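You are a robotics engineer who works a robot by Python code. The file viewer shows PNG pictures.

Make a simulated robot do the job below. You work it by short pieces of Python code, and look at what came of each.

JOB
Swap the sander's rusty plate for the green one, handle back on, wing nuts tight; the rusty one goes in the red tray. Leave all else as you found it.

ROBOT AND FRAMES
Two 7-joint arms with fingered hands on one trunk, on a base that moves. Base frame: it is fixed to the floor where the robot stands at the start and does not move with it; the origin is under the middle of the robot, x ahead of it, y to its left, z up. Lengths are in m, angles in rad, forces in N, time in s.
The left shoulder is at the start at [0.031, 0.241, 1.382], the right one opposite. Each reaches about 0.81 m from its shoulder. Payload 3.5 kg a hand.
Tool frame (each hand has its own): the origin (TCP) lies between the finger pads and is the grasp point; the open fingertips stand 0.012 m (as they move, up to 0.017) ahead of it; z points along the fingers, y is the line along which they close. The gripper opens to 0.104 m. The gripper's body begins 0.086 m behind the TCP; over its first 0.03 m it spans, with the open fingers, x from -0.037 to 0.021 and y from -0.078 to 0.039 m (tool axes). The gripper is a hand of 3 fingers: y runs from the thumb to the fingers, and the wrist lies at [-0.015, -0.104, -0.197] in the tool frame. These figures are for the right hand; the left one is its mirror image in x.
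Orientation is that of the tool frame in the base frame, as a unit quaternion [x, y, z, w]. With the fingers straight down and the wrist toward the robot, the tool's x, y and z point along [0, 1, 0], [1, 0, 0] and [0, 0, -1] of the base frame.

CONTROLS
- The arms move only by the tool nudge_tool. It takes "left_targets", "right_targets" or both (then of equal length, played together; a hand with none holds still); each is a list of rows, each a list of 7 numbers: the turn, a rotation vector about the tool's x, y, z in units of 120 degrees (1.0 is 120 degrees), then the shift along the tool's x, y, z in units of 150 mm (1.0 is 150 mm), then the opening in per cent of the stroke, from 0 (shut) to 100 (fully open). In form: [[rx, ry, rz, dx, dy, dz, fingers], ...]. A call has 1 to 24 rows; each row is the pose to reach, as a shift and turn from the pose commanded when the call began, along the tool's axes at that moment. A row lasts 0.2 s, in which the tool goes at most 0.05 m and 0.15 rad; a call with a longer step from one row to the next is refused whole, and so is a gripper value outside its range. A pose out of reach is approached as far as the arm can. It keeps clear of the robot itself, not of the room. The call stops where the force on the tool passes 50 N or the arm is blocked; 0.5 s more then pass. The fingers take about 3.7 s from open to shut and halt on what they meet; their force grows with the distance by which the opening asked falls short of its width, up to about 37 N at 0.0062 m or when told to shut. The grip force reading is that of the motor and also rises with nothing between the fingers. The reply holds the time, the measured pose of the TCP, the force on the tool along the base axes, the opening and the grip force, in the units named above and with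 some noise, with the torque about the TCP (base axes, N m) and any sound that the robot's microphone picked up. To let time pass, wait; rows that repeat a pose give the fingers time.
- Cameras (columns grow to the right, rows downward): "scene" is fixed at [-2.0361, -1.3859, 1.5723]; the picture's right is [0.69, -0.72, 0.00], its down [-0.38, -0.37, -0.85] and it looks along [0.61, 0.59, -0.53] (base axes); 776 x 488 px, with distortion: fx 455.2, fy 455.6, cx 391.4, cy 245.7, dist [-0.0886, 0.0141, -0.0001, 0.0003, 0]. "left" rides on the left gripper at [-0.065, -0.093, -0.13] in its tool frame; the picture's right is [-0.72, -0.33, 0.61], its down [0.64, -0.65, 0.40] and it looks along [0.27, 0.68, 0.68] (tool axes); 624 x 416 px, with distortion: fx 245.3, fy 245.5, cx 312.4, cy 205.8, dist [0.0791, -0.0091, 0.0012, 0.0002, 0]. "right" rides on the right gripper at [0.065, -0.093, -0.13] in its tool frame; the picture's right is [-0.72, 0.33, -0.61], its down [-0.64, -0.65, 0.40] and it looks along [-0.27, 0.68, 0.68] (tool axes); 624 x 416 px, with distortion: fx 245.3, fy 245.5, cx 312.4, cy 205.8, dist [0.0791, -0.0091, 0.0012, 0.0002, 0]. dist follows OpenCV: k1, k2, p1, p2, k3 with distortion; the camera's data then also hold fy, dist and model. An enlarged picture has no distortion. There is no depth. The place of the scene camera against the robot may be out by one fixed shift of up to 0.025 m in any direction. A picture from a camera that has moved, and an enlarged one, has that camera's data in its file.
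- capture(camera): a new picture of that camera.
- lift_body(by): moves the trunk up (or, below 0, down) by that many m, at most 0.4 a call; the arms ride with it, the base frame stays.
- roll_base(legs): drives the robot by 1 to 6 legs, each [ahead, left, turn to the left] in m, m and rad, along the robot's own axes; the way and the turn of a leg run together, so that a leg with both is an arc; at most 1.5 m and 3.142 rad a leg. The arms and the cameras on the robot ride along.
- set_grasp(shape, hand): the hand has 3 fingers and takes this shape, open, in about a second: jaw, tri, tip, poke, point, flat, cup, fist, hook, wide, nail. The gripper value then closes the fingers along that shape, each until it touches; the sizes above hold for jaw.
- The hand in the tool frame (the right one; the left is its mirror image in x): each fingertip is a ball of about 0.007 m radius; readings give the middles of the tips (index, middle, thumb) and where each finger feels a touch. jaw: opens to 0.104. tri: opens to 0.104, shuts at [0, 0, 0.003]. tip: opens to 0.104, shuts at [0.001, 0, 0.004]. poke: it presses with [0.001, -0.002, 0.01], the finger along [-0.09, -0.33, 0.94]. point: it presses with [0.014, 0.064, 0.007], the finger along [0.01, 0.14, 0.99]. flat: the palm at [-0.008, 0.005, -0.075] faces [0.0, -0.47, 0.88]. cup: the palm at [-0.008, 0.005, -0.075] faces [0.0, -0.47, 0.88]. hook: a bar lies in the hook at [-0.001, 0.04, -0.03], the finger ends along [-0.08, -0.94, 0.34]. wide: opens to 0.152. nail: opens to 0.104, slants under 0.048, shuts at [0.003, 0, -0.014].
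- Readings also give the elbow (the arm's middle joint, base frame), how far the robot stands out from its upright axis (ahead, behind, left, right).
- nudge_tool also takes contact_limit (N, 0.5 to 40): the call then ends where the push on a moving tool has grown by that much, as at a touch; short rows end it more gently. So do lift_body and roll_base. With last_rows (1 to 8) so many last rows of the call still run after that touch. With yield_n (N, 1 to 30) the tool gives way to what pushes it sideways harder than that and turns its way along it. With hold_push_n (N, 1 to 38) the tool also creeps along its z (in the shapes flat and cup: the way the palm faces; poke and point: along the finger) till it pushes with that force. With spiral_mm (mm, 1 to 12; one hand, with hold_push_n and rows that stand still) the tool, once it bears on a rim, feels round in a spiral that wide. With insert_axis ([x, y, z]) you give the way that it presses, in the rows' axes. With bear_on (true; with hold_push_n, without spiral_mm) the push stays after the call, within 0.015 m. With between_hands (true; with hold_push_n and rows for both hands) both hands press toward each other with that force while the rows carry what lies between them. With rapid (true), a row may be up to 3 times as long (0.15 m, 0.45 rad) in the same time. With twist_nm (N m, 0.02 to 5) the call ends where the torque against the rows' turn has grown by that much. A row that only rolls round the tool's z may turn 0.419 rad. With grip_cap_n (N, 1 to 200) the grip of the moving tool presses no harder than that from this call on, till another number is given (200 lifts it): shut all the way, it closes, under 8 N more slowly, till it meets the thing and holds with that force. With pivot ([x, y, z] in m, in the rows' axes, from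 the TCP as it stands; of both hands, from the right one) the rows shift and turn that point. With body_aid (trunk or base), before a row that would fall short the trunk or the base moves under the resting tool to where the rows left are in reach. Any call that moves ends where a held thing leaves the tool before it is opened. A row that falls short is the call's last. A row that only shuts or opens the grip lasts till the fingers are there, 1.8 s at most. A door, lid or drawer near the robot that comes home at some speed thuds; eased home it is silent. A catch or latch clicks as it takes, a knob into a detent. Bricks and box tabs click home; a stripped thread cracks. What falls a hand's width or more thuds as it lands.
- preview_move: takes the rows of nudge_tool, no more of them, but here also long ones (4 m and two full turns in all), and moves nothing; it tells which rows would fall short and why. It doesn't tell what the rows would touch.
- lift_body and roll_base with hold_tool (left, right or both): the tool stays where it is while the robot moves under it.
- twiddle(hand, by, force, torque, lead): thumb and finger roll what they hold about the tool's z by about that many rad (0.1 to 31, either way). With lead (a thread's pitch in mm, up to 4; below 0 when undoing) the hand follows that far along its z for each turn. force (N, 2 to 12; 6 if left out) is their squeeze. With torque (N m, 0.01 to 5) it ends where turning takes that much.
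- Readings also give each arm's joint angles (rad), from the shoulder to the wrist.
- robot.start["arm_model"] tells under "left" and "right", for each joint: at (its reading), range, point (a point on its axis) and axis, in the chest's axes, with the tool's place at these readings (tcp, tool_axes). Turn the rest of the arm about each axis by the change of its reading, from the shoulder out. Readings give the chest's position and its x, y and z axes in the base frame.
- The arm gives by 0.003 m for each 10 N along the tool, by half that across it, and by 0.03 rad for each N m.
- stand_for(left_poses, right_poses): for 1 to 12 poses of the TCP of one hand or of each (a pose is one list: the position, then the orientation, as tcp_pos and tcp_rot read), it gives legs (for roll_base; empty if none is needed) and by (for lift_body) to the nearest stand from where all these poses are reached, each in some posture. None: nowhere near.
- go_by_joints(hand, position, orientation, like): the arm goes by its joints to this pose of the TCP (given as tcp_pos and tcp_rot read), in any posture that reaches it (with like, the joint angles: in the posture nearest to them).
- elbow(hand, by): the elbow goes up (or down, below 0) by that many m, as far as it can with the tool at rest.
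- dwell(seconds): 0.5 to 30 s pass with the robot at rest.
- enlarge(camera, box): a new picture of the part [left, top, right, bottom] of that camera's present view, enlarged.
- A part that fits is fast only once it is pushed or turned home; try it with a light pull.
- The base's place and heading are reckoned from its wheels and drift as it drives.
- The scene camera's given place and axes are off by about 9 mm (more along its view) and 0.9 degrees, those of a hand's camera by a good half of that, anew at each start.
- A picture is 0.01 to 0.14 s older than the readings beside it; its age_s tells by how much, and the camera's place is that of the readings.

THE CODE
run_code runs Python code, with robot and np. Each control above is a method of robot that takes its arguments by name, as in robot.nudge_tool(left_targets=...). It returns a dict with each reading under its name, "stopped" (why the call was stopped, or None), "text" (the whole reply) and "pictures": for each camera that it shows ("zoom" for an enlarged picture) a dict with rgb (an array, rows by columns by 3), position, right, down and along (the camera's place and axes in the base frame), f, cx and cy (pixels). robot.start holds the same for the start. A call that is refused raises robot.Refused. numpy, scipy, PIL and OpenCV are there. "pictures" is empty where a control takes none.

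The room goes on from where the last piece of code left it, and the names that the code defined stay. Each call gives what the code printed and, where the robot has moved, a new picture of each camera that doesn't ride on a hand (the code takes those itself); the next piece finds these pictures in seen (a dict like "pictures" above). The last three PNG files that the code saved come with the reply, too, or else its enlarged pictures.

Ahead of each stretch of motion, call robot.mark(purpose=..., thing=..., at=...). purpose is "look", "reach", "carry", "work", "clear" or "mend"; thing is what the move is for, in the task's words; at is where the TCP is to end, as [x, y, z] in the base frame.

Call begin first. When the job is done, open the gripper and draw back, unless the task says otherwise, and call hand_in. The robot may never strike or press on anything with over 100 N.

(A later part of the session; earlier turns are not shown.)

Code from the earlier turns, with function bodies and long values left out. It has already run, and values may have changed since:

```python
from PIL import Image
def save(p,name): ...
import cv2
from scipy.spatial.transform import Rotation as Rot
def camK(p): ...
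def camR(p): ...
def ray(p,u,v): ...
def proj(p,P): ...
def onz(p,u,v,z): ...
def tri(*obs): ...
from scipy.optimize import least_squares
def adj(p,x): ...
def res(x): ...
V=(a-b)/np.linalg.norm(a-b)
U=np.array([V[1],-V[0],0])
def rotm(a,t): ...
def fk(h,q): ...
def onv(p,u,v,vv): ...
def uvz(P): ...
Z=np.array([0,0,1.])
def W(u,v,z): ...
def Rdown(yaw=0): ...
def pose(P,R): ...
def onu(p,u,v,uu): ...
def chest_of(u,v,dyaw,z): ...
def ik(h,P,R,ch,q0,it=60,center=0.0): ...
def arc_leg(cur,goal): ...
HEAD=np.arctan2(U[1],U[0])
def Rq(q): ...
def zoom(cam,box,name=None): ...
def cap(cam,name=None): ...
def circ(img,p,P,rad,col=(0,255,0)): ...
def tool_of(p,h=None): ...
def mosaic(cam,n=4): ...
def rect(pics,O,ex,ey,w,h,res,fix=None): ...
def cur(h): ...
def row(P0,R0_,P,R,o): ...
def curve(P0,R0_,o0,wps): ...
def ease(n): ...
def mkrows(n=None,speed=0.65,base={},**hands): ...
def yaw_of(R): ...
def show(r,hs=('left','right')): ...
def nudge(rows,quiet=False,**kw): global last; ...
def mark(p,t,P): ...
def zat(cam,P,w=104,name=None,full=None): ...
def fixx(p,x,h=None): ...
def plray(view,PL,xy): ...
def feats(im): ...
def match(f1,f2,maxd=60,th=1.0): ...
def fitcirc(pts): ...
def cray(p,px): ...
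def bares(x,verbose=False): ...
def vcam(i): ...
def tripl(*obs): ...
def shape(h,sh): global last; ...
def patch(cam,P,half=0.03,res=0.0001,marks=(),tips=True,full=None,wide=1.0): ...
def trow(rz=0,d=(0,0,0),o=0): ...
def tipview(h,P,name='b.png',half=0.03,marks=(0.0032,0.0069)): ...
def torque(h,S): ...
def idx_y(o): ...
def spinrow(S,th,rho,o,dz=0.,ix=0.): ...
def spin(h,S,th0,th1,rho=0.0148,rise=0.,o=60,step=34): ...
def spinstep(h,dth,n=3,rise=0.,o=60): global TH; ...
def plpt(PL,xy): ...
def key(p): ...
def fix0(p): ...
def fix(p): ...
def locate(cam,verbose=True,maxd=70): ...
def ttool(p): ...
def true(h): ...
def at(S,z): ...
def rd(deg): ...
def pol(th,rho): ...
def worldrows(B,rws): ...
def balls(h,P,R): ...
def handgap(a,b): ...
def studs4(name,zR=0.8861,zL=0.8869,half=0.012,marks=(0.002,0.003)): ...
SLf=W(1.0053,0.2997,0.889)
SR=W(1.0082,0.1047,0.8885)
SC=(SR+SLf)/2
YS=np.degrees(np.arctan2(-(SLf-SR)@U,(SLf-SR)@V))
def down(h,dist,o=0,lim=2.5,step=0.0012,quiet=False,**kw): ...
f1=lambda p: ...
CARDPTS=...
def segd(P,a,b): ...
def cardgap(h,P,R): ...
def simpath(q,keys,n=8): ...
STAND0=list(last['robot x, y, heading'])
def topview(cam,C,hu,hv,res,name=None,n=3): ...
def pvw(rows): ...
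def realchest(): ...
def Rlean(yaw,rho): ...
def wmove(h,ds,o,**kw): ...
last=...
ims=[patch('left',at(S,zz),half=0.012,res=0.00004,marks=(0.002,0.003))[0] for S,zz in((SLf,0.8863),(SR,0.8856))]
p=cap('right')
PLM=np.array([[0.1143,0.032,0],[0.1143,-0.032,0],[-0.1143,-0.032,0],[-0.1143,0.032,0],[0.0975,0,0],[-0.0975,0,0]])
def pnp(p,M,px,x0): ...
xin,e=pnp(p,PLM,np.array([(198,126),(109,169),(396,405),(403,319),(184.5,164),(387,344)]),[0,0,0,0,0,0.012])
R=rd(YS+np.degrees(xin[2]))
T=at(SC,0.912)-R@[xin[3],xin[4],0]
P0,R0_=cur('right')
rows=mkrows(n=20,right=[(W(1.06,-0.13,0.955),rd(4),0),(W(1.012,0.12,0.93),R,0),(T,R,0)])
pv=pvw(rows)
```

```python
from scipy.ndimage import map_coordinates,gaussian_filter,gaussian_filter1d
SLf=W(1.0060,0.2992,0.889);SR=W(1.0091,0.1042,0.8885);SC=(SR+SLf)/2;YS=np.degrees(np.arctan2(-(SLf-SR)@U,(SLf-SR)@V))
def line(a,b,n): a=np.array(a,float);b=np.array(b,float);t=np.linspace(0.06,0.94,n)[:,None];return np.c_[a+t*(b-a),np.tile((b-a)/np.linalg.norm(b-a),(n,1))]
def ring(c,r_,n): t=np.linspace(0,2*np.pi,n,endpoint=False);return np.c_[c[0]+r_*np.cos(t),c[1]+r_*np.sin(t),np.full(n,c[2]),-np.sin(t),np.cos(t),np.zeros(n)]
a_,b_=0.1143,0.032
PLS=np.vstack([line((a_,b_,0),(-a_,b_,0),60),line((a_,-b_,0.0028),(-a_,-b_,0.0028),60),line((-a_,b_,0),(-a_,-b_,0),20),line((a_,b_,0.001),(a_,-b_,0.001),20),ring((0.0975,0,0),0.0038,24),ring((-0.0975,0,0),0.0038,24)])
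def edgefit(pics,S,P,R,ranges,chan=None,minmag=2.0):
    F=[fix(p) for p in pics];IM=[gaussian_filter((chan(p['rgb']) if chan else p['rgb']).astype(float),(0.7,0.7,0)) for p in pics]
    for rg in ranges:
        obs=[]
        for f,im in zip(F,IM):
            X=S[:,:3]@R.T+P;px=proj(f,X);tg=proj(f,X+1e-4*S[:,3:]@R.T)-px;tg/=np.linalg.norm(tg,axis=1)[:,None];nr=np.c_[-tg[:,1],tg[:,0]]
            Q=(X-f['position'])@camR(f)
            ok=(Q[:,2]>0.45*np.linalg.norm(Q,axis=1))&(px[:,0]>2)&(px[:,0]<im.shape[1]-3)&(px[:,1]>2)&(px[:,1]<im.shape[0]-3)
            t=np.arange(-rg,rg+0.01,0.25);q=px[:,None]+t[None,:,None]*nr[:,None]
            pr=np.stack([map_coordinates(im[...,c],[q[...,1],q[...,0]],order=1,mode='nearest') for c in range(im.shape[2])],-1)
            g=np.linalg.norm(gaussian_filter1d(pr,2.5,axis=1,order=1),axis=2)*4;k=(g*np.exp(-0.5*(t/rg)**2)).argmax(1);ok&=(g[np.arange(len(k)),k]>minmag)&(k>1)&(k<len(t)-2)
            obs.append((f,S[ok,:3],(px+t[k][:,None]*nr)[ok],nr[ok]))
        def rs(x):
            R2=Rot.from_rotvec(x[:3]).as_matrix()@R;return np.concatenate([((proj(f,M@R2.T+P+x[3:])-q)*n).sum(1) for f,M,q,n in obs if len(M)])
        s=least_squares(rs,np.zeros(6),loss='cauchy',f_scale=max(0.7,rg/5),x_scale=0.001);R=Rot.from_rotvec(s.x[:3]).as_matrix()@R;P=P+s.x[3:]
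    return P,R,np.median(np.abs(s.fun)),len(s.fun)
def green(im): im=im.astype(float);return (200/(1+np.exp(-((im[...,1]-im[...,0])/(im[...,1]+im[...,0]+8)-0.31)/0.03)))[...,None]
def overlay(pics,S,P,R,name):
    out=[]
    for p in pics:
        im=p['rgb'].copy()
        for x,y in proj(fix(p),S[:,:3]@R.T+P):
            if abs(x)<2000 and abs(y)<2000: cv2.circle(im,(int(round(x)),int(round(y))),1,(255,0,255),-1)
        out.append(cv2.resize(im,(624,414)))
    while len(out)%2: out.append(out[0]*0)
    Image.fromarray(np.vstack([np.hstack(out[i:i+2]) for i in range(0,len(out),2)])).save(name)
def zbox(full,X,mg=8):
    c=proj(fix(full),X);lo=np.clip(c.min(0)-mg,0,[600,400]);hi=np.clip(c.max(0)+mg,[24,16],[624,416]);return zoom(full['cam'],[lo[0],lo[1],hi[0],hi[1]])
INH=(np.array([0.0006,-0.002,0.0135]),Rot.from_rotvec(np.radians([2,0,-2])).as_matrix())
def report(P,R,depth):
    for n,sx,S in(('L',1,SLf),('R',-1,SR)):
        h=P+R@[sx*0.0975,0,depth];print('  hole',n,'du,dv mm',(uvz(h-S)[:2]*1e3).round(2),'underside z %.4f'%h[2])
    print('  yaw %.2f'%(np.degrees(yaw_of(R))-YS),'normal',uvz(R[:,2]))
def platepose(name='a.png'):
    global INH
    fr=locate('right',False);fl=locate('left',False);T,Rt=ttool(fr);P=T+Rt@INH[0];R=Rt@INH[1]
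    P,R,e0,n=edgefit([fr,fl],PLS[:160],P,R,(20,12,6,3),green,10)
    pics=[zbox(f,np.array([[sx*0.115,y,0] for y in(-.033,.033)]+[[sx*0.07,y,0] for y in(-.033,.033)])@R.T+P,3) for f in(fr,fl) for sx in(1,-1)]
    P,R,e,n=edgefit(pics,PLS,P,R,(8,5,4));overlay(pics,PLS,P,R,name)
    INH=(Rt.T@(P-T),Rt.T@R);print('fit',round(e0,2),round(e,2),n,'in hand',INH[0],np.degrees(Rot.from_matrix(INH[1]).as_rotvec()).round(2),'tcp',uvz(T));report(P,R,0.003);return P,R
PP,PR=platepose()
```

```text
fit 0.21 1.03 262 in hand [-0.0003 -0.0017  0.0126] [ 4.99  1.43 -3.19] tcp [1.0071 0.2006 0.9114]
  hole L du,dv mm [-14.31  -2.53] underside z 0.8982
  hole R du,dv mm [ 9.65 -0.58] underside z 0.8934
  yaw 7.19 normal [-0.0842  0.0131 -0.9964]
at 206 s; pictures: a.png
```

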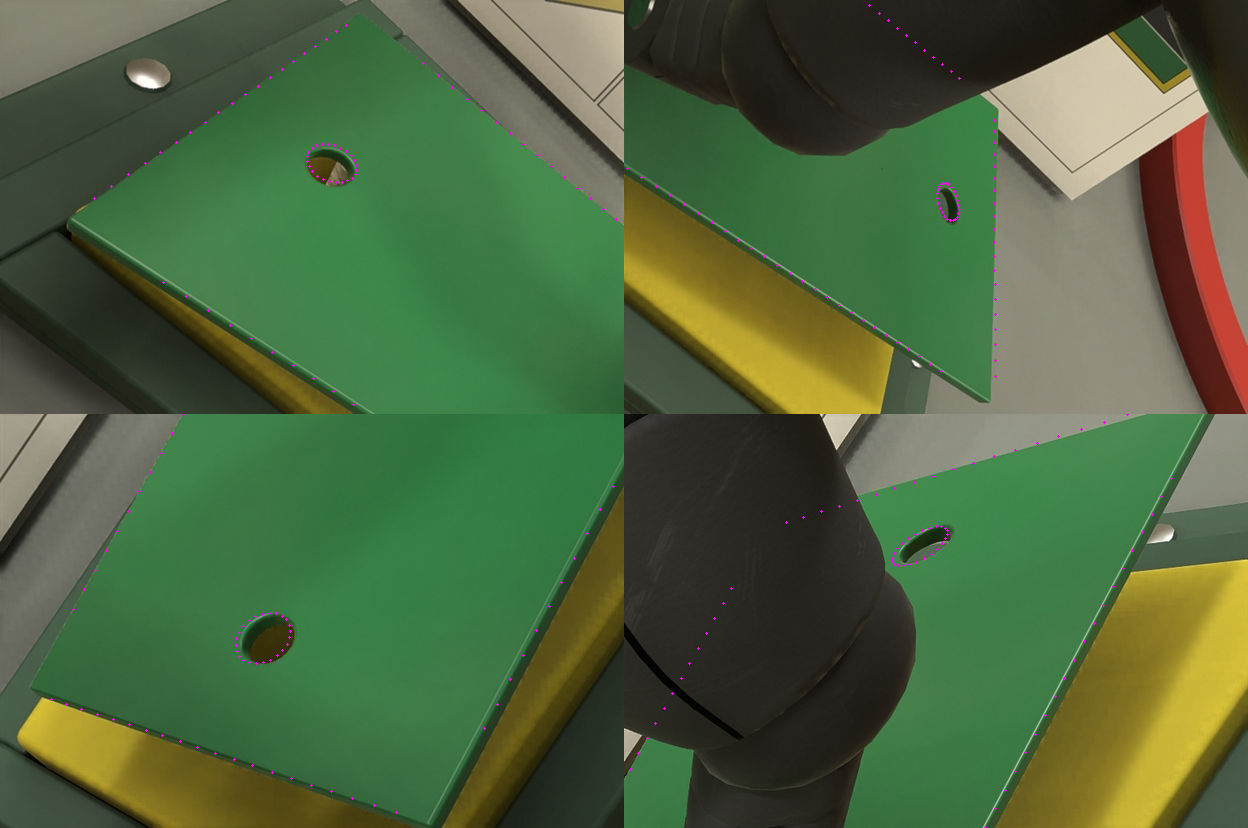

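```python
def align(P,R,zunder,depth=0.003,n=8,pitch=0.,extra=np.zeros(3),**kw):
    T,Rt=true('right');Rd=rd(YS)@rotm([0,1,0],pitch);Pd=at(SC,zunder)-Rd@[0,0,depth]+extra;D=Rd@R.T
    return nudge(mkrows(n=n,base={'right':(T,Rt)},right=[(Pd+D@(T-P),D@Rt,0)]),**kw)
align(PP,PR,0.8895,n=10,pitch=0.01)
PP,PR=platepose();zoom('scene',[622,103,662,130],'c.png')
```

```text
t 208.0 stopped None {'left_touch': [[-0.0008, 0.0069, 0.0044], None, [-0.0005, -0.0073, 0.0038]], 'right_touch': [[0.0053, 0.0042, 0.0031], [-0.0111, 0.0051, 0.004], [-0.0008, -0.0102, 0.003]], "right joints allow a turn about the tool's z of": [0.349, -2.618]} base [0.4647, -0.3874, -0.893] chest [0.4731, -0.4011, 1.3234]
  right [1.0108 0.2033 0.9056] yaw -2.4 z [ 0.085 -0.012 -0.996] F [ 1.3  0.8 -3.3] M [-0.01 -0.02 -0.03] w 0.0084 g 18.3 
    tips [[0.0046, 0.0086, 0.0028], [-0.0107, 0.0106, 0.0034], [-0.0014, -0.0139, 0.0018]] q [0.648, -0.023, -1.279, 1.522, -0.148, -1.552, 1.328] elb [ 0.81 -0.07  1.08]
fit 0.24 0.92 216 in hand [ 0.     -0.0014  0.013 ] [ 3.68  1.16 -1.49] tcp [1.0075 0.2027 0.9052]
  hole L du,dv mm [2.57 0.9 ] underside z 0.8901
  hole R du,dv mm [-3.09  0.93] underside z 0.8882
  yaw -1.68 normal [ 0.0207  0.0096 -0.9997]
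at 208 s; pictures: scene, a.png, c.png
```

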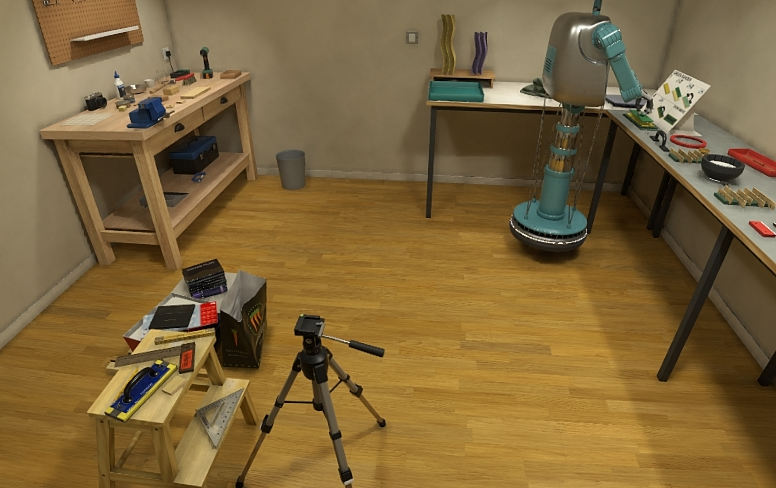

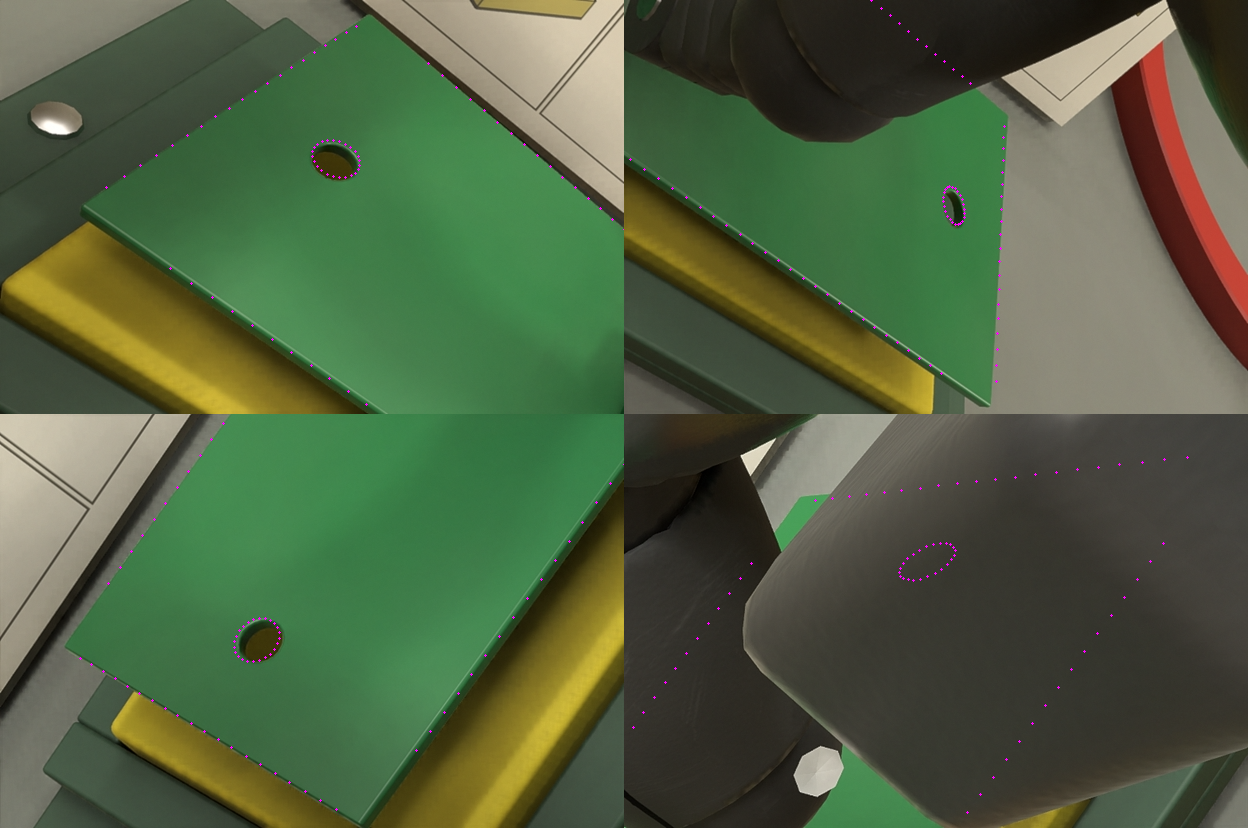

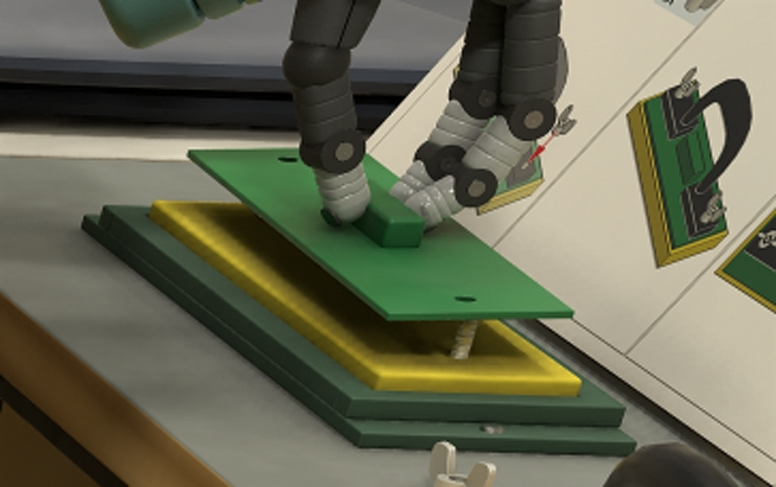

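```python
align(PP,PR,0.8875,n=4,pitch=0.005)
PP,PR=platepose();zoom('scene',[622,103,662,130],'c.png')
```

```text
t 209.0 stopped None {'left_touch': [[-0.0016, 0.0069, 0.0033], None, [0.0001, -0.0065, 0.0026]], 'right_touch': [[0.0052, 0.0038, 0.0025], [-0.0105, 0.0048, 0.0037], [-0.0014, -0.0102, 0.003]], "right joints allow a turn about the tool's z of": [0.349, -2.618]} base [0.4647, -0.3874, -0.893] chest [0.4731, -0.4012, 1.3234]
  right [1.0096 0.2023 0.9038] yaw -1.2 z [ 0.063 -0.014 -0.998] F [ 0.2  0.1 -4.4] M [ 0.05 -0.02 -0.01] w 0.0084 g 18.0 
    tips [[0.0046, 0.0086, 0.0028], [-0.0107, 0.0106, 0.0034], [-0.0014, -0.0139, 0.0018]] q [0.653, -0.016, -1.271, 1.522, -0.119, -1.539, 1.3] elb [ 0.81 -0.08  1.08]
fit 0.28 0.81 216 in hand [-0.0001 -0.0015  0.0129] [ 3.85  1.23 -1.61] tcp [1.008  0.2015 0.9035]
  hole L du,dv mm [ 0.38 -0.42] underside z 0.8882
  hole R du,dv mm [-0.8  -0.41] underside z 0.8867
  yaw -0.35 normal [-0.0035  0.0077 -1.    ]
at 209 s; pictures: scene, a.png, c.png
```

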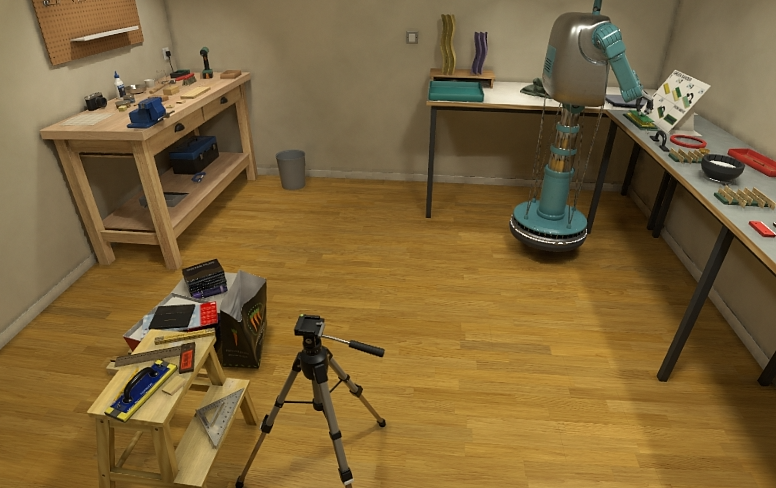

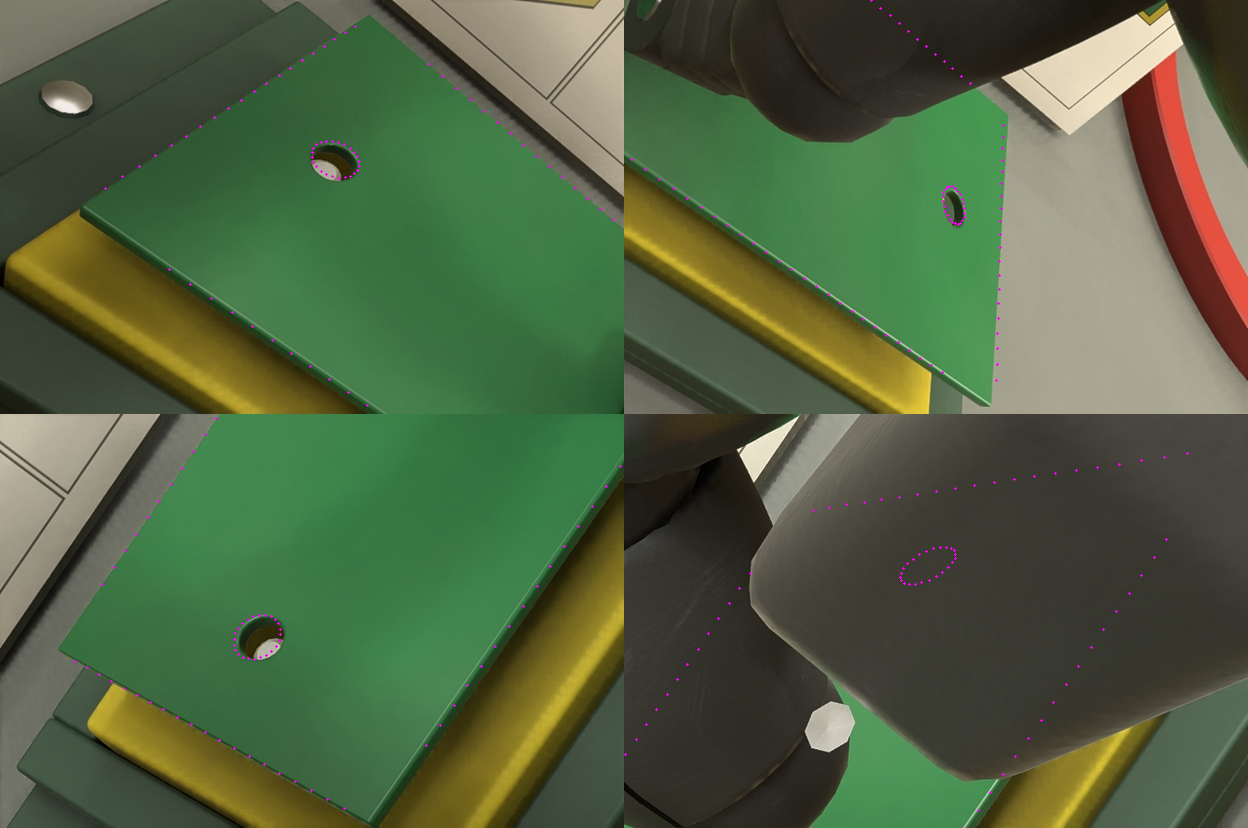

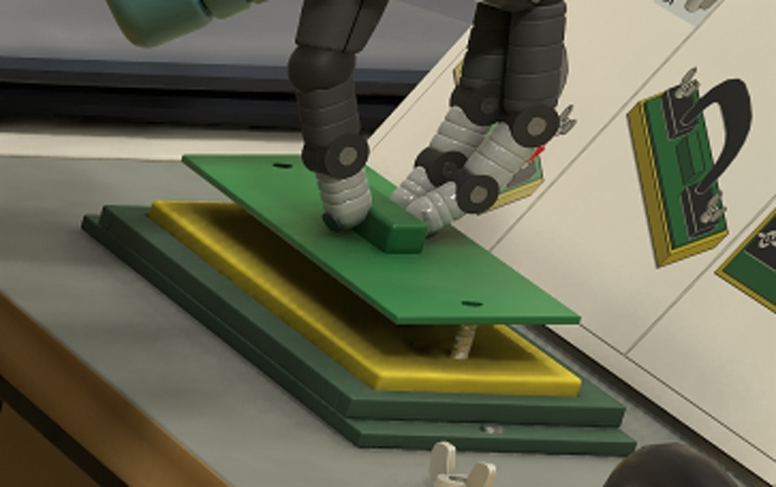

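```python
P0,R0_=cur('right');Rn=Rot.from_rotvec(np.radians(0.3)*Z).as_matrix()@R0_
nudge({'right_targets':[row(P0,R0_,P0+W(0.0002,0.0004,-d),Rn,0) for d in (0.0005,0.002,0.004,0.006,0.009,0.012,0.015,0.017,0.019,0.021,0.023)]},contact_limit=6)
PP,PR=platepose();zoom('scene',[622,103,662,130],'c.png')
```

```text
t 211.8 stopped stopped in row 11 (right hand): the force on the tool changed by as much as was asked; the commanded pose now lies on the row's line, as far along as the tool got {'left_touch': [[-0.0008, 0.0072, 0.0042], None, [0.0005, -0.0067, 0.0029]], 'right_touch': [[0.0051, 0.0048, 0.0034], [-0.0125, 0.0053, 0.0029], [-0.0002, -0.0096, 0.0033]], "right joints allow a turn about the tool's z of": [0.349, -2.443], 'stopped in row 11 (right hand)': "the force on the tool changed by as much as was asked; the commanded pose now lies on the row's line, as far along as the tool got"} base [0.4647, -0.3874, -0.893] chest [0.4729, -0.401, 1.3233]
  right [1.0111 0.2018 0.8858] yaw -0.5 z [ 0.061 -0.013 -0.998] F [ 0.8  1.  -1.7] M [ 0.01  0.01 -0.01] w 0.0094 g 18.0 
    tips [[0.0055, 0.009, 0.0042], [-0.0126, 0.0098, 0.0041], [0.0, -0.0142, 0.0017]] q [0.635, -0.019, -1.278, 1.466, -0.133, -1.478, 1.309] elb [ 0.8  -0.07  1.08]
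fit 0.21 0.87 246 in hand [-0.0001 -0.0015  0.0119] [ 6.09  1.11 -0.92] tcp [1.0086 0.2025 0.8856]
  hole L du,dv mm [0.9  0.56] underside z 0.8714
  hole R du,dv mm [-0.59  0.57] underside z 0.8699
  yaw -0.42 normal [-0.0446  0.0071 -0.999 ]
at 212 s; pictures: scene, a.png, c.png
```

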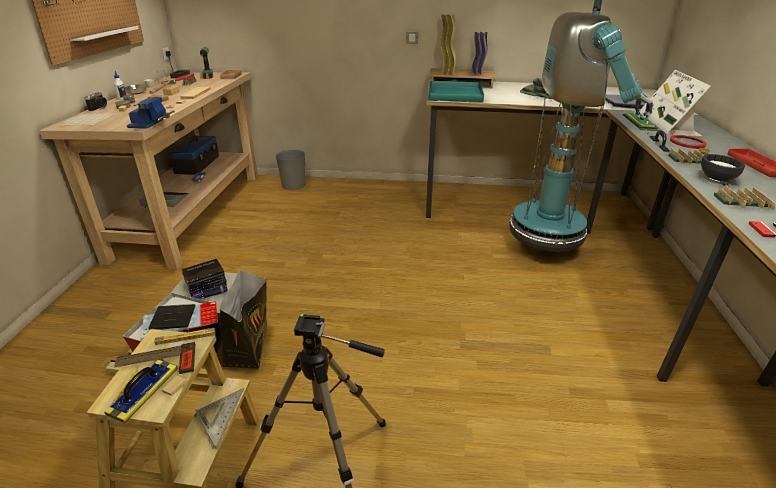

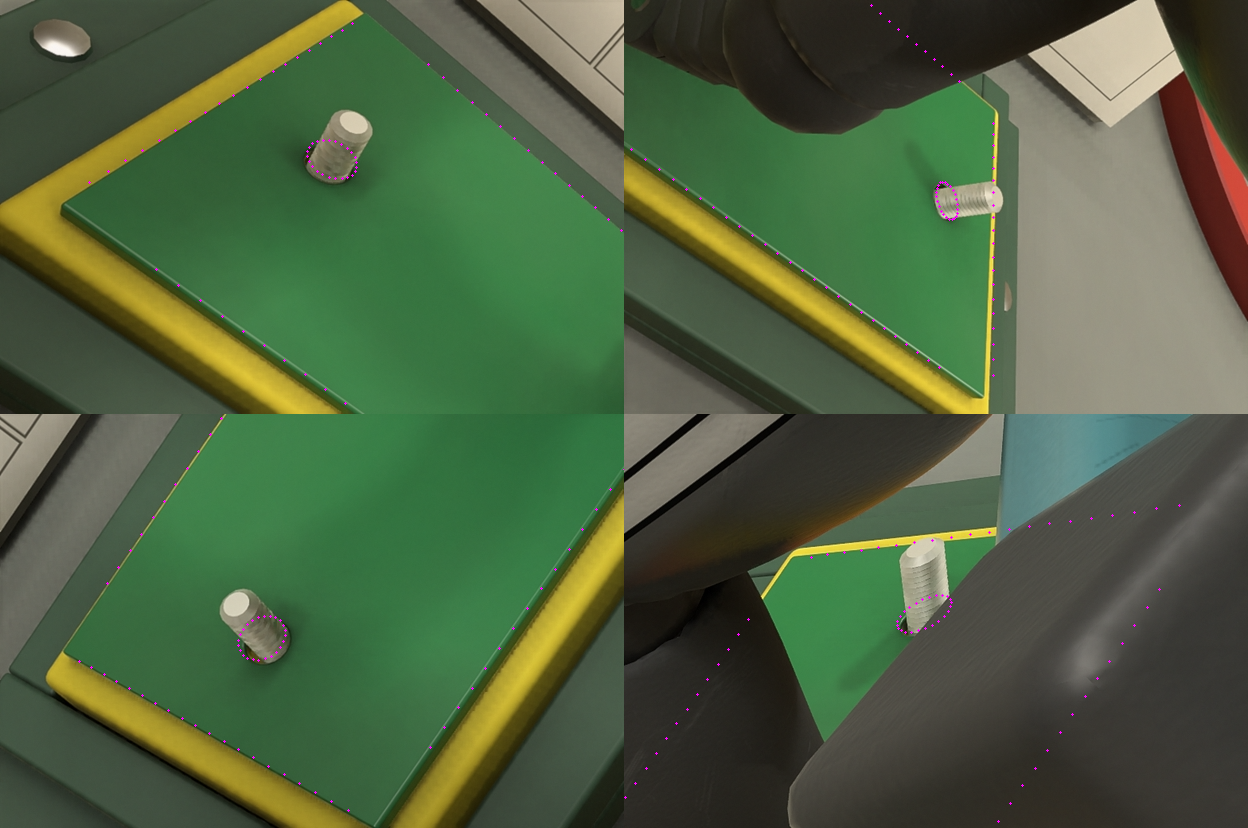

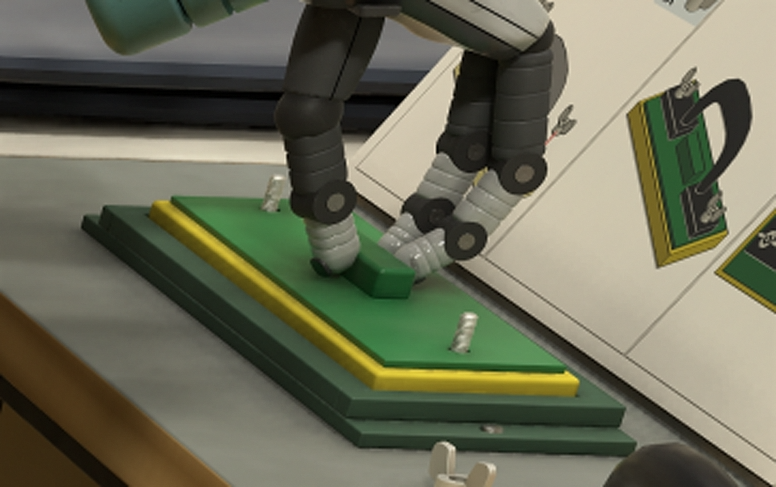

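```python
mark('clear','green plate',at(SC,0.92))
wmove('right',[-0.0015*Z],0,quiet=True)
wmove('right',[0.0005*Z,0.0015*Z],24,quiet=True)
PP,PR=platepose();studs4('b.png',zR=0.8856,zL=0.8863)
HP=W(0.9755,-0.1745,0.9065);R=rd(-2)
mark('reach','handle',HP)
P0,R0_=cur('right')
rows=mkrows(n=17,right=[(P0+W(0,-0.03,0.033),rd(-1),28),(HP+W(0.002,0.015,0.04),R,34),(HP+0.004*Z,R,34)]);print(pvw(rows))
nudge(rows)
p=cap('right');print(uvz(fix(p)['position']),uvz(ttool(p)[0]),np.degrees(yaw_of(ttool(p)[1])));topview('right',at(HP,0.8575),0.06,0.14,0.0002,'c.png')
```

```text
fit 0.22 0.94 231 in hand [-0.0005 -0.002   0.0129] [ 6.78  1.35 -1.05] tcp [1.0085 0.2027 0.8868]
  hole L du,dv mm [0.25 0.4 ] underside z 0.8720
  hole R du,dv mm [-1.01  0.42] underside z 0.8696
  yaw -0.33 normal [-0.0553  0.0121 -0.9984]
every row is in reach
t 218.2 stopped None {'left_touch': [[-0.0011, 0.0065, 0.0033], None, [-0.0022, -0.0079, 0.0028]], "right joints allow a turn about the tool's z of": [1.222, -0.698]} base [0.4647, -0.3874, -0.893] chest [0.4728, -0.4009, 1.3237]
  right [ 0.9755 -0.1753  0.9115] yaw -1.8 z [-0.003 -0.009 -1.   ] F [-0.5  0.1 -0.1] M [0.03 0.   0.  ] w 0.0341 g 0.0 
    tips [[0.0061, 0.0242, 0.0041], [-0.0112, 0.0237, 0.0039], [-0.0002, -0.0253, 0.0031]] q [0.283, 1.169, -0.862, 2.143, 0.283, -1.011, 1.183] elb [ 0.69 -0.38  1.2 ]
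[ 0.8869 -0.1083  1.0413] [ 0.9763 -0.1761  0.9112] -1.967272584259394
at 218 s; pictures: scene, a.png, b.png, c.png
```

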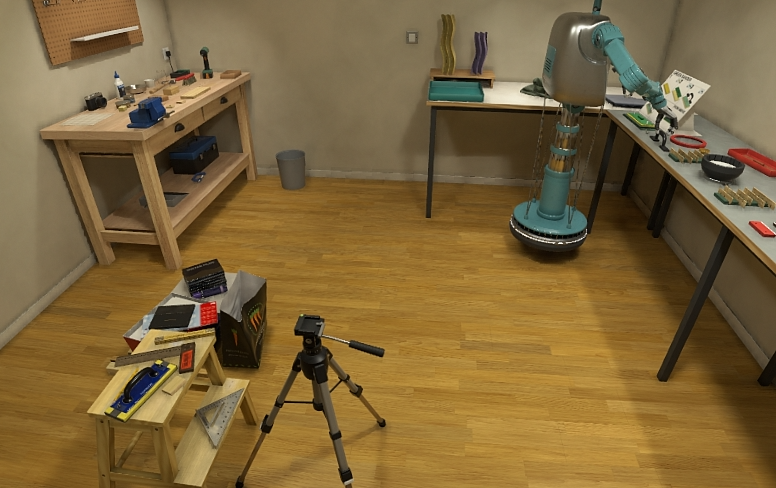

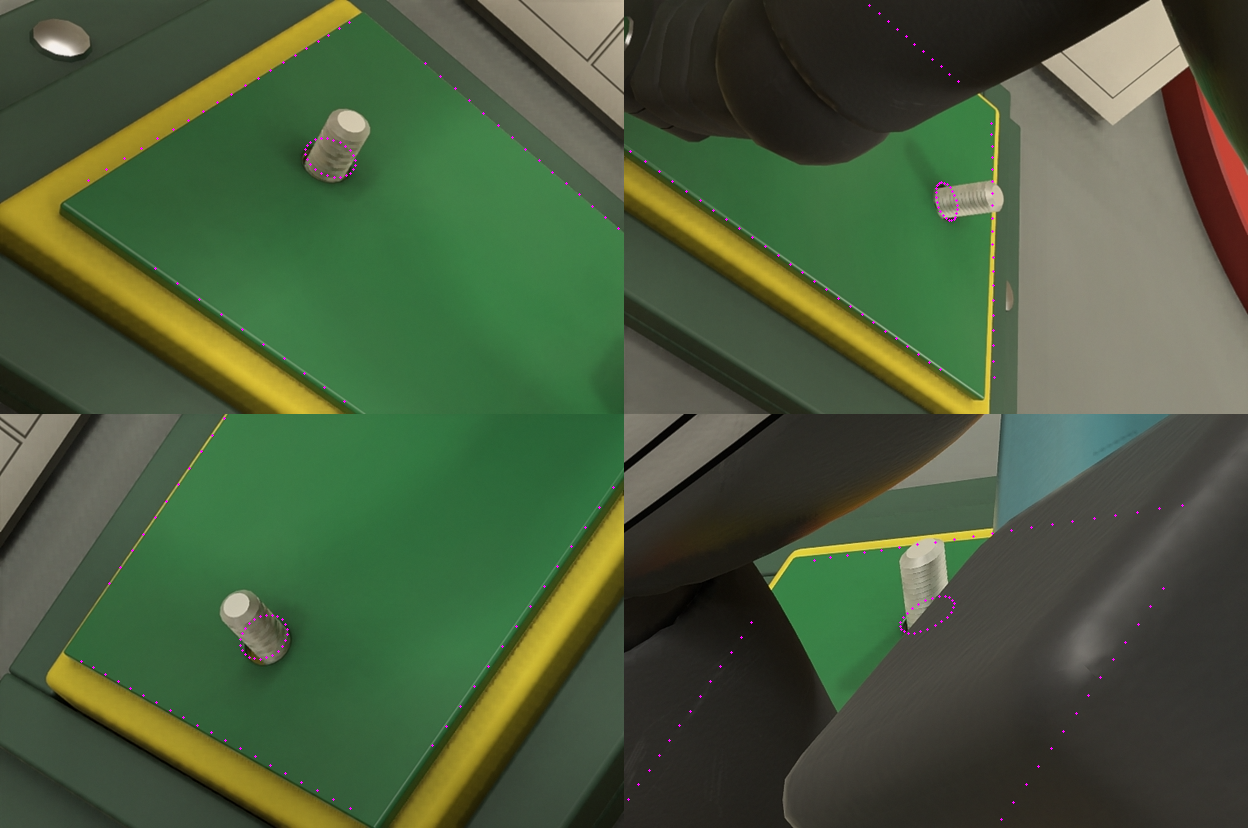

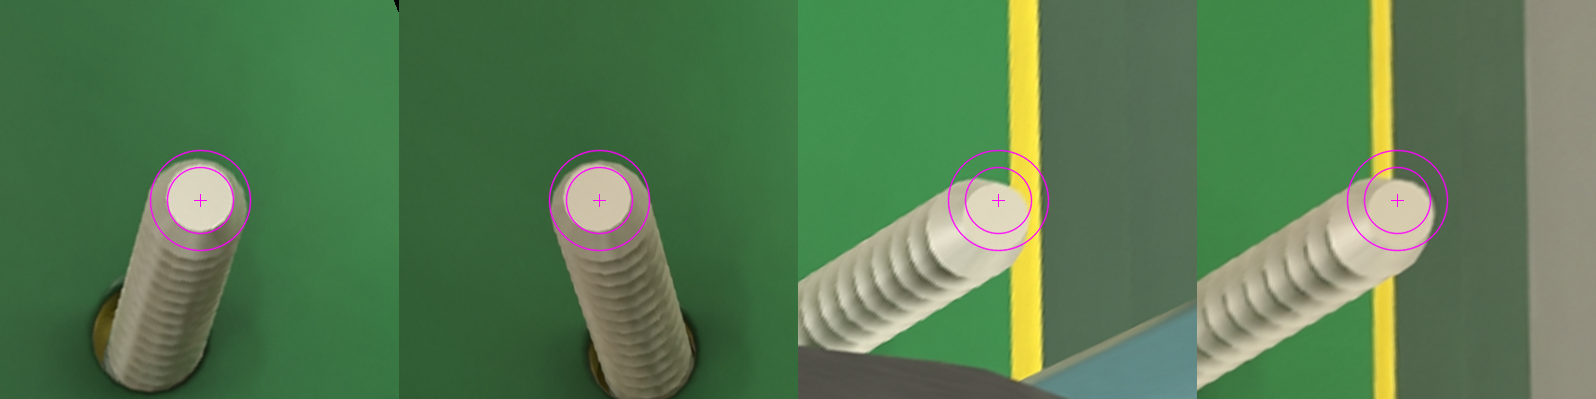

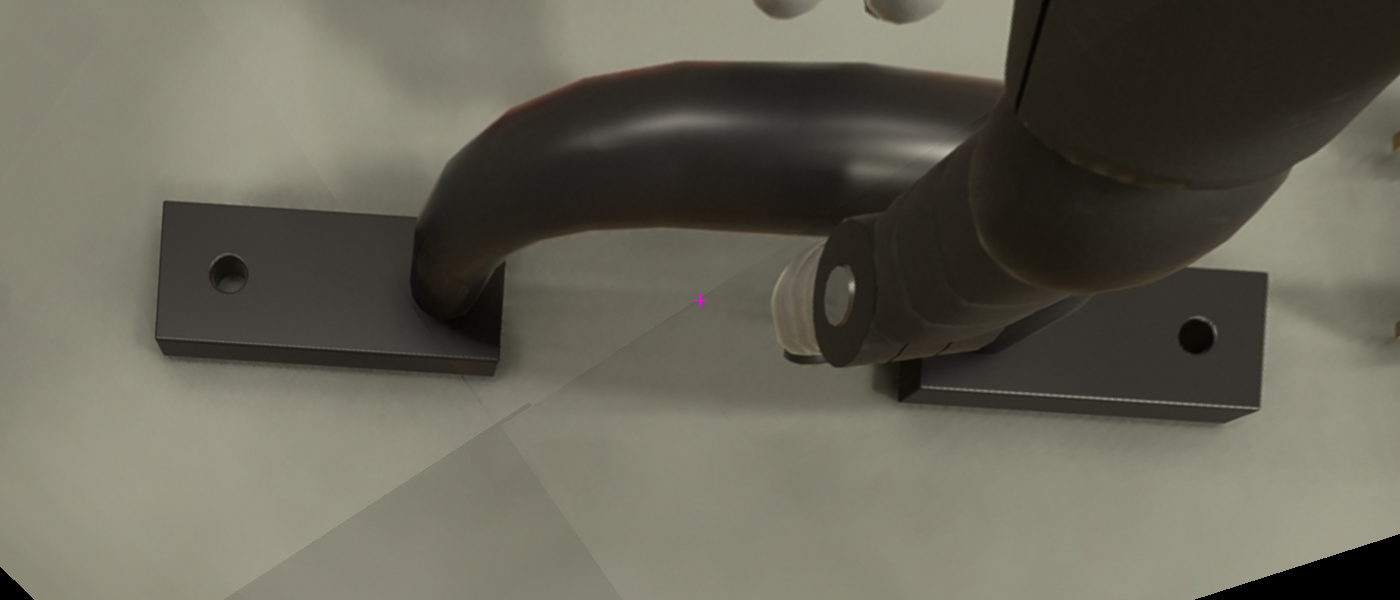

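```python
zoom('scene',[622,103,662,130],'c.png');fl=locate('left')
a=zbox(fl,[at(SLf,0.87)+W(du,dv,0) for du in(-.045,.04) for dv in(-.03,.03)],2);save(a,'a.png')
topview('left',at(SC,0.8725),0.055,0.135,0.0002,'b.png',n=4)
```

```text
left n 373 cor [-0.     -0.0014  0.0013] [-0.0028  0.001   0.0003] sd 0.0007 true tcp [0.9682 0.3731 0.9604] yaw -19.10 z [-0.0049 -0.0062 -1.    ] read [0.9681 0.3735 0.9604]
at 218 s; pictures: c.png, a.png, b.png
```

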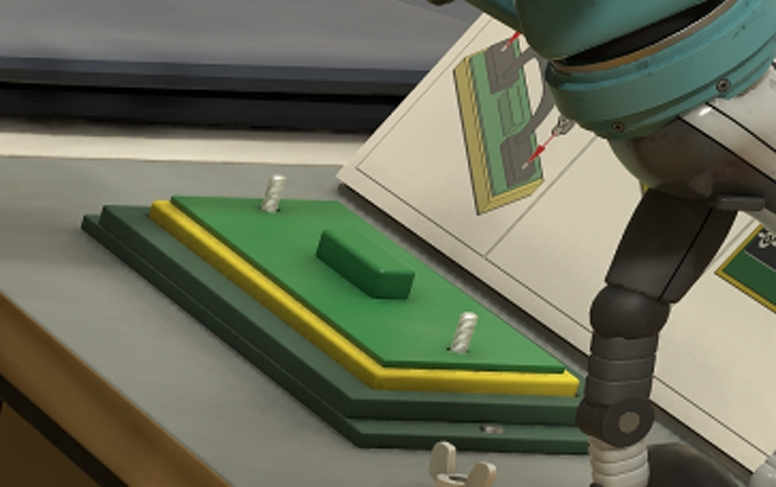

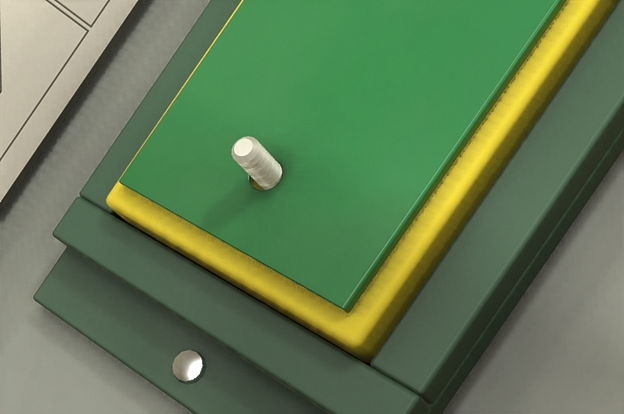

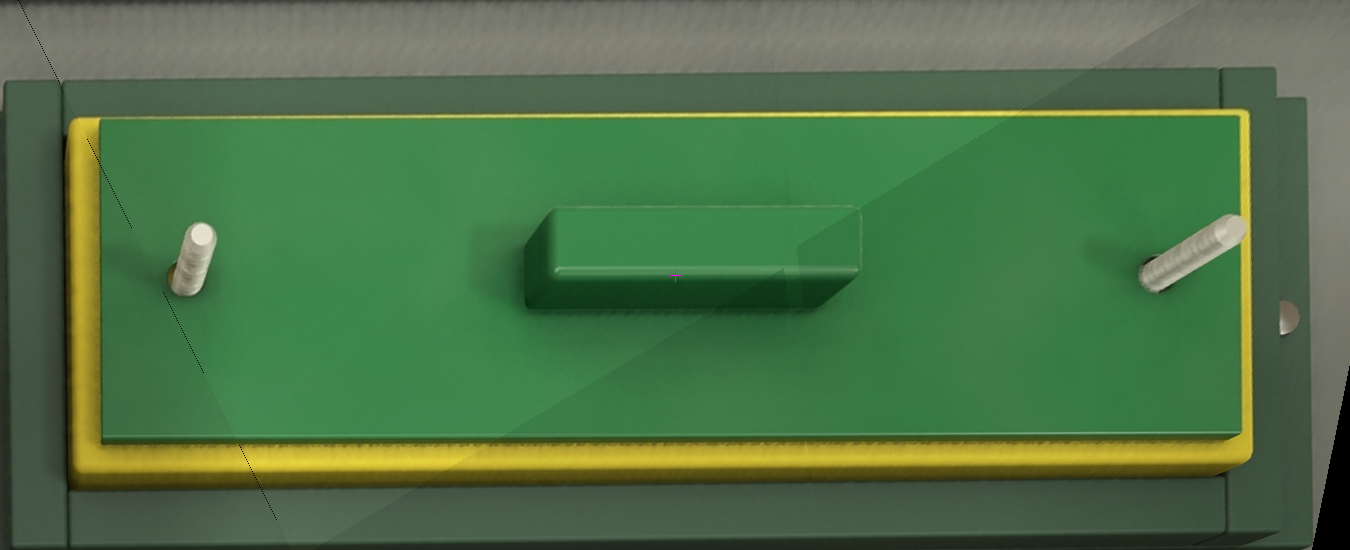

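```python
SR=W(1.0083,0.1043,0.8885);SC=(SR+SLf)/2;YS=np.degrees(np.arctan2(-(SLf-SR)@U,(SLf-SR)@V))
B0=ttool(cap('right'));R=rd(-3.4);T=W(0.9758,-0.1766,0.9062)
rows=mkrows(n=2,base={'right':B0},right=[(T,R,27)]);rows['right_targets']+=[row(*B0,T,R,0)]*3
nudge(rows,grip_cap_n=28)
DRIFT=W(-0.0027,0.0,0)
def est(h): P,R=cur(h);return P+DRIFT,R
R=rd(YS);T=at(SC,0.953)+R@[0.0005,0.001,0];B0=est('right')
mark('carry','handle',at(SC,0.929))
rows=mkrows(n=20,base={'right':B0},right=[(B0[0]+W(0.001,0.025,0.04),rd(-3),0),(W(1.0,0.11,0.962),rd(0),0),(T,R,0)]);print(pvw(rows))
if last['right_grasp_force']>10: nudge(rows)
save(locate('right'),'b.png');save(locate('left'),'c.png');zoom('scene',[622,95,670,132],'a.png')
```

```text
t 220.0 stopped None {'left_mean force': [0.24, -0.04, -0.39], 'left_touch': [[-0.0013, 0.006, 0.004], None, [-0.0004, -0.0074, 0.0026]], 'right_mean force': [0.23, -0.14, -0.17], 'right_touch': [[0.0054, 0.0127, 0.0038], [-0.0106, 0.0127, 0.0026], [0.0011, -0.0077, 0.0021]], "right joints allow a turn about the tool's z of": [1.222, -0.698]} base [0.4647, -0.3874, -0.893] chest [0.4728, -0.401, 1.3237]
  right [ 0.977  -0.176   0.9071] yaw -3.2 z [ 0.  0. -1.] F [0.3 0.2 0.1] M [-0.02  0.01  0.02] w 0.0201 g 28.3 
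    tips [[0.0061, 0.0176, 0.0024], [-0.0108, 0.0185, 0.004], [0.0009, -0.0133, 0.0025]] q [0.269, 1.159, -0.859, 2.133, 0.26, -1.009, 1.211] elb [ 0.69 -0.38  1.19]
every row is in reach
t 224.5 stopped None {'left_touch': [[-0.0013, 0.006, 0.004], None, [-0.0003, -0.0082, 0.0033]], 'right_touch': [[0.0061, 0.0127, 0.0028], [-0.0116, 0.0126, 0.0035], [0.0002, -0.0085, 0.0017]], "right joints allow a turn about the tool's z of": [0.524, -2.618]} base [0.4647, -0.3874, -0.893] chest [0.4729, -0.401, 1.3234]
  right [1.0113 0.2043 0.9529] yaw 0.7 z [ 0.004  0.005 -1.   ] F [ 0.3 -0.6  0.5] M [ 0.02  0.02 -0.01] w 0.02 g 27.4 
    tips [[0.0061, 0.0176, 0.0024], [-0.0108, 0.0185, 0.004], [0.0003, -0.0124, 0.0018]] q [0.71, -0.014, -1.189, 1.637, 0.0, -1.656, 1.203] elb [ 0.83 -0.08  1.09]
right n 206 cor [ 0.0005  0.001  -0.    ] [-0.0021 -0.0001  0.0004] sd 0.0007 true tcp [1.0086 0.2019 0.9533] yaw 0.67 z [ 0.0039  0.0042 -1.    ] read [1.0113 0.2043 0.9529]
left n 277 cor [ 0.0007 -0.0013  0.0017] [-0.0028  0.0009  0.0005] sd 0.0008 true tcp [0.9682 0.373  0.9605] yaw -19.08 z [-0.0054 -0.006  -1.    ] read [0.9682 0.3735 0.9603]
at 225 s; pictures: scene, b.png, c.png, a.png
```

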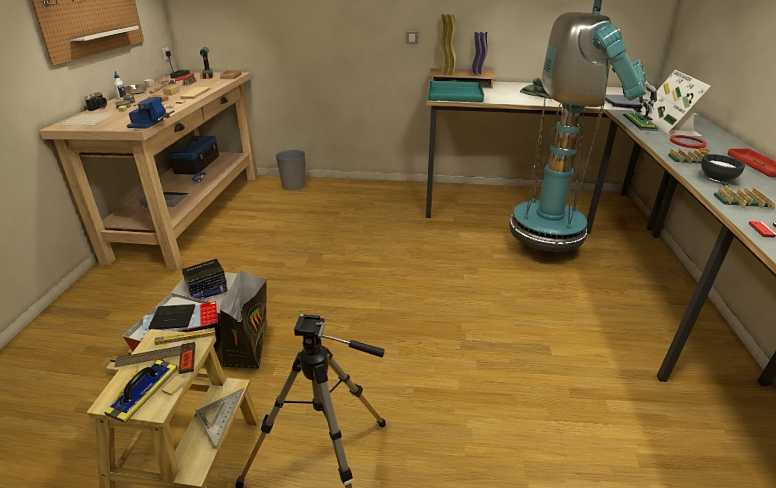

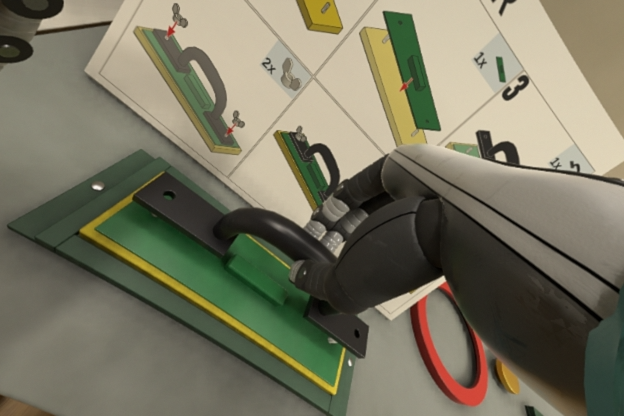

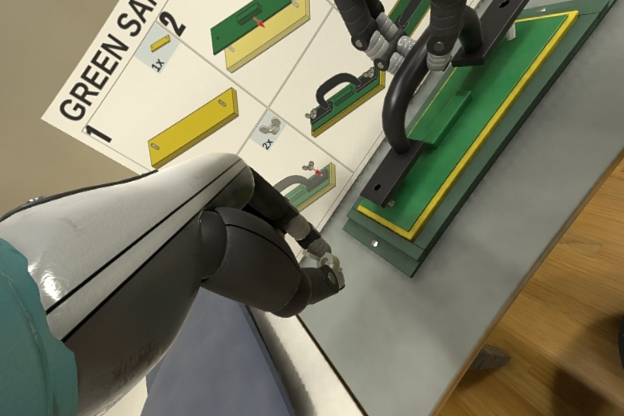

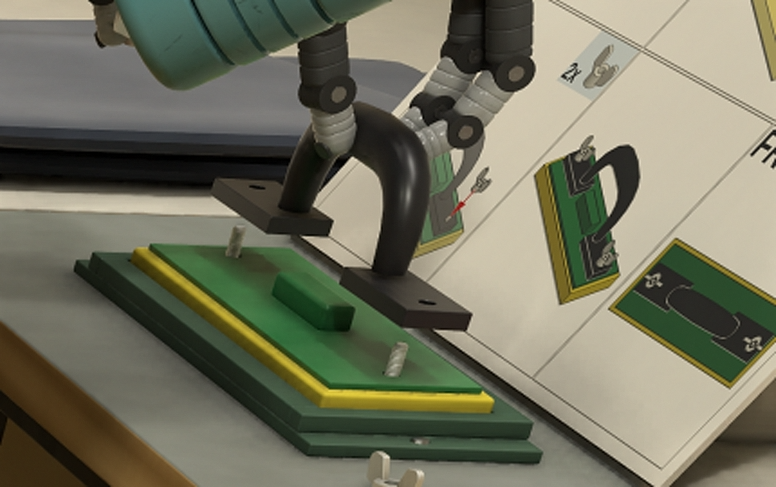

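```python
hb=0.0139;ha=0.1111
HS=np.vstack([line((sx*ha,hb,0),(sx*0.068,hb,0),16) for sx in(1,-1)]+[line((sx*ha,-hb,0.008),(sx*0.043,-hb,0.008),20) for sx in(1,-1)]+[line((-ha,hb,0),(-ha,-hb,0),14),line((ha,hb,0.002),(ha,-hb,0.002),14)]+[line((sx*ha,-hb,0),(sx*ha,-hb,0.008),5) for sx in(1,-1)])
HS2=np.vstack([HS]+[line((sx*ha,-hb,0.0003),(sx*0.043,-hb,0.0003),20) for sx in(1,-1)]+[ring((sx*0.0975,0,0),0.0039,24) for sx in(1,-1)])
fr=locate('right');HM=np.array([[0.0975,0,0],[-0.0975,0,0],[ha,hb,0],[ha,-hb,0],[-ha,hb,0],[-ha,-hb,0]])
xin,e=pnp(fr,HM,np.array([(169,195),(358.5,333),(168,169),(132,196),(368,327),(365,357)]),[0,0,0,0,0,0.048]);print(np.degrees(xin[:3]),xin[3:],e)
INH=(xin[3:],Rot.from_rotvec(xin[:3]).as_matrix())
def handlepose(name='a.png',coarse=(8,4,2)):
    global INH
    fr=locate('right',False);fl=locate('left',False);T,Rt=ttool(fr);P=T+Rt@INH[0];R=Rt@INH[1]
    P,R,e0,n=edgefit([fr,fl],HS,P,R,coarse,lambda im:np.clip(im[...,1:2].astype(float),40,65)*6,6)
    pics=[zbox(f,np.array([[sx*x,y,z_] for y in(-.016,.016) for x in(0.114,0.06) for z_ in(0,0.008)])@R.T+P,3) for f in(fr,fl) for sx in(1,-1)]
    P,R,e,n=edgefit(pics,HS2,P,R,(10,6,4),minmag=1.0);overlay(pics,HS2,P,R,name)
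    INH=(Rt.T@(P-T),Rt.T@R);print('fit',round(e0,2),round(e,2),n,'in hand',INH[0],np.degrees(Rot.from_matrix(INH[1]).as_rotvec()).round(2),'tcp',uvz(T));report(P,R,0.008);return P,R
PP,PR=handlepose(coarse=(4,2))
```

```text
[-0.2619  3.6834 -2.6591] [-0.0039 -0.001   0.0437] 0.9361890936203111
fit 0.17 0.55 355 in hand [-0.0015  0.0014  0.0484] [ 3.15  0.06 -0.79] tcp [1.0086 0.2019 0.9533]
  hole L du,dv mm [ 1.33 -1.11] underside z 0.8974
  hole R du,dv mm [ 3.98 -1.14] underside z 0.8964
  yaw 0.79 normal [-0.0511  0.0042 -0.9987]
at 225 s; pictures: a.png
```

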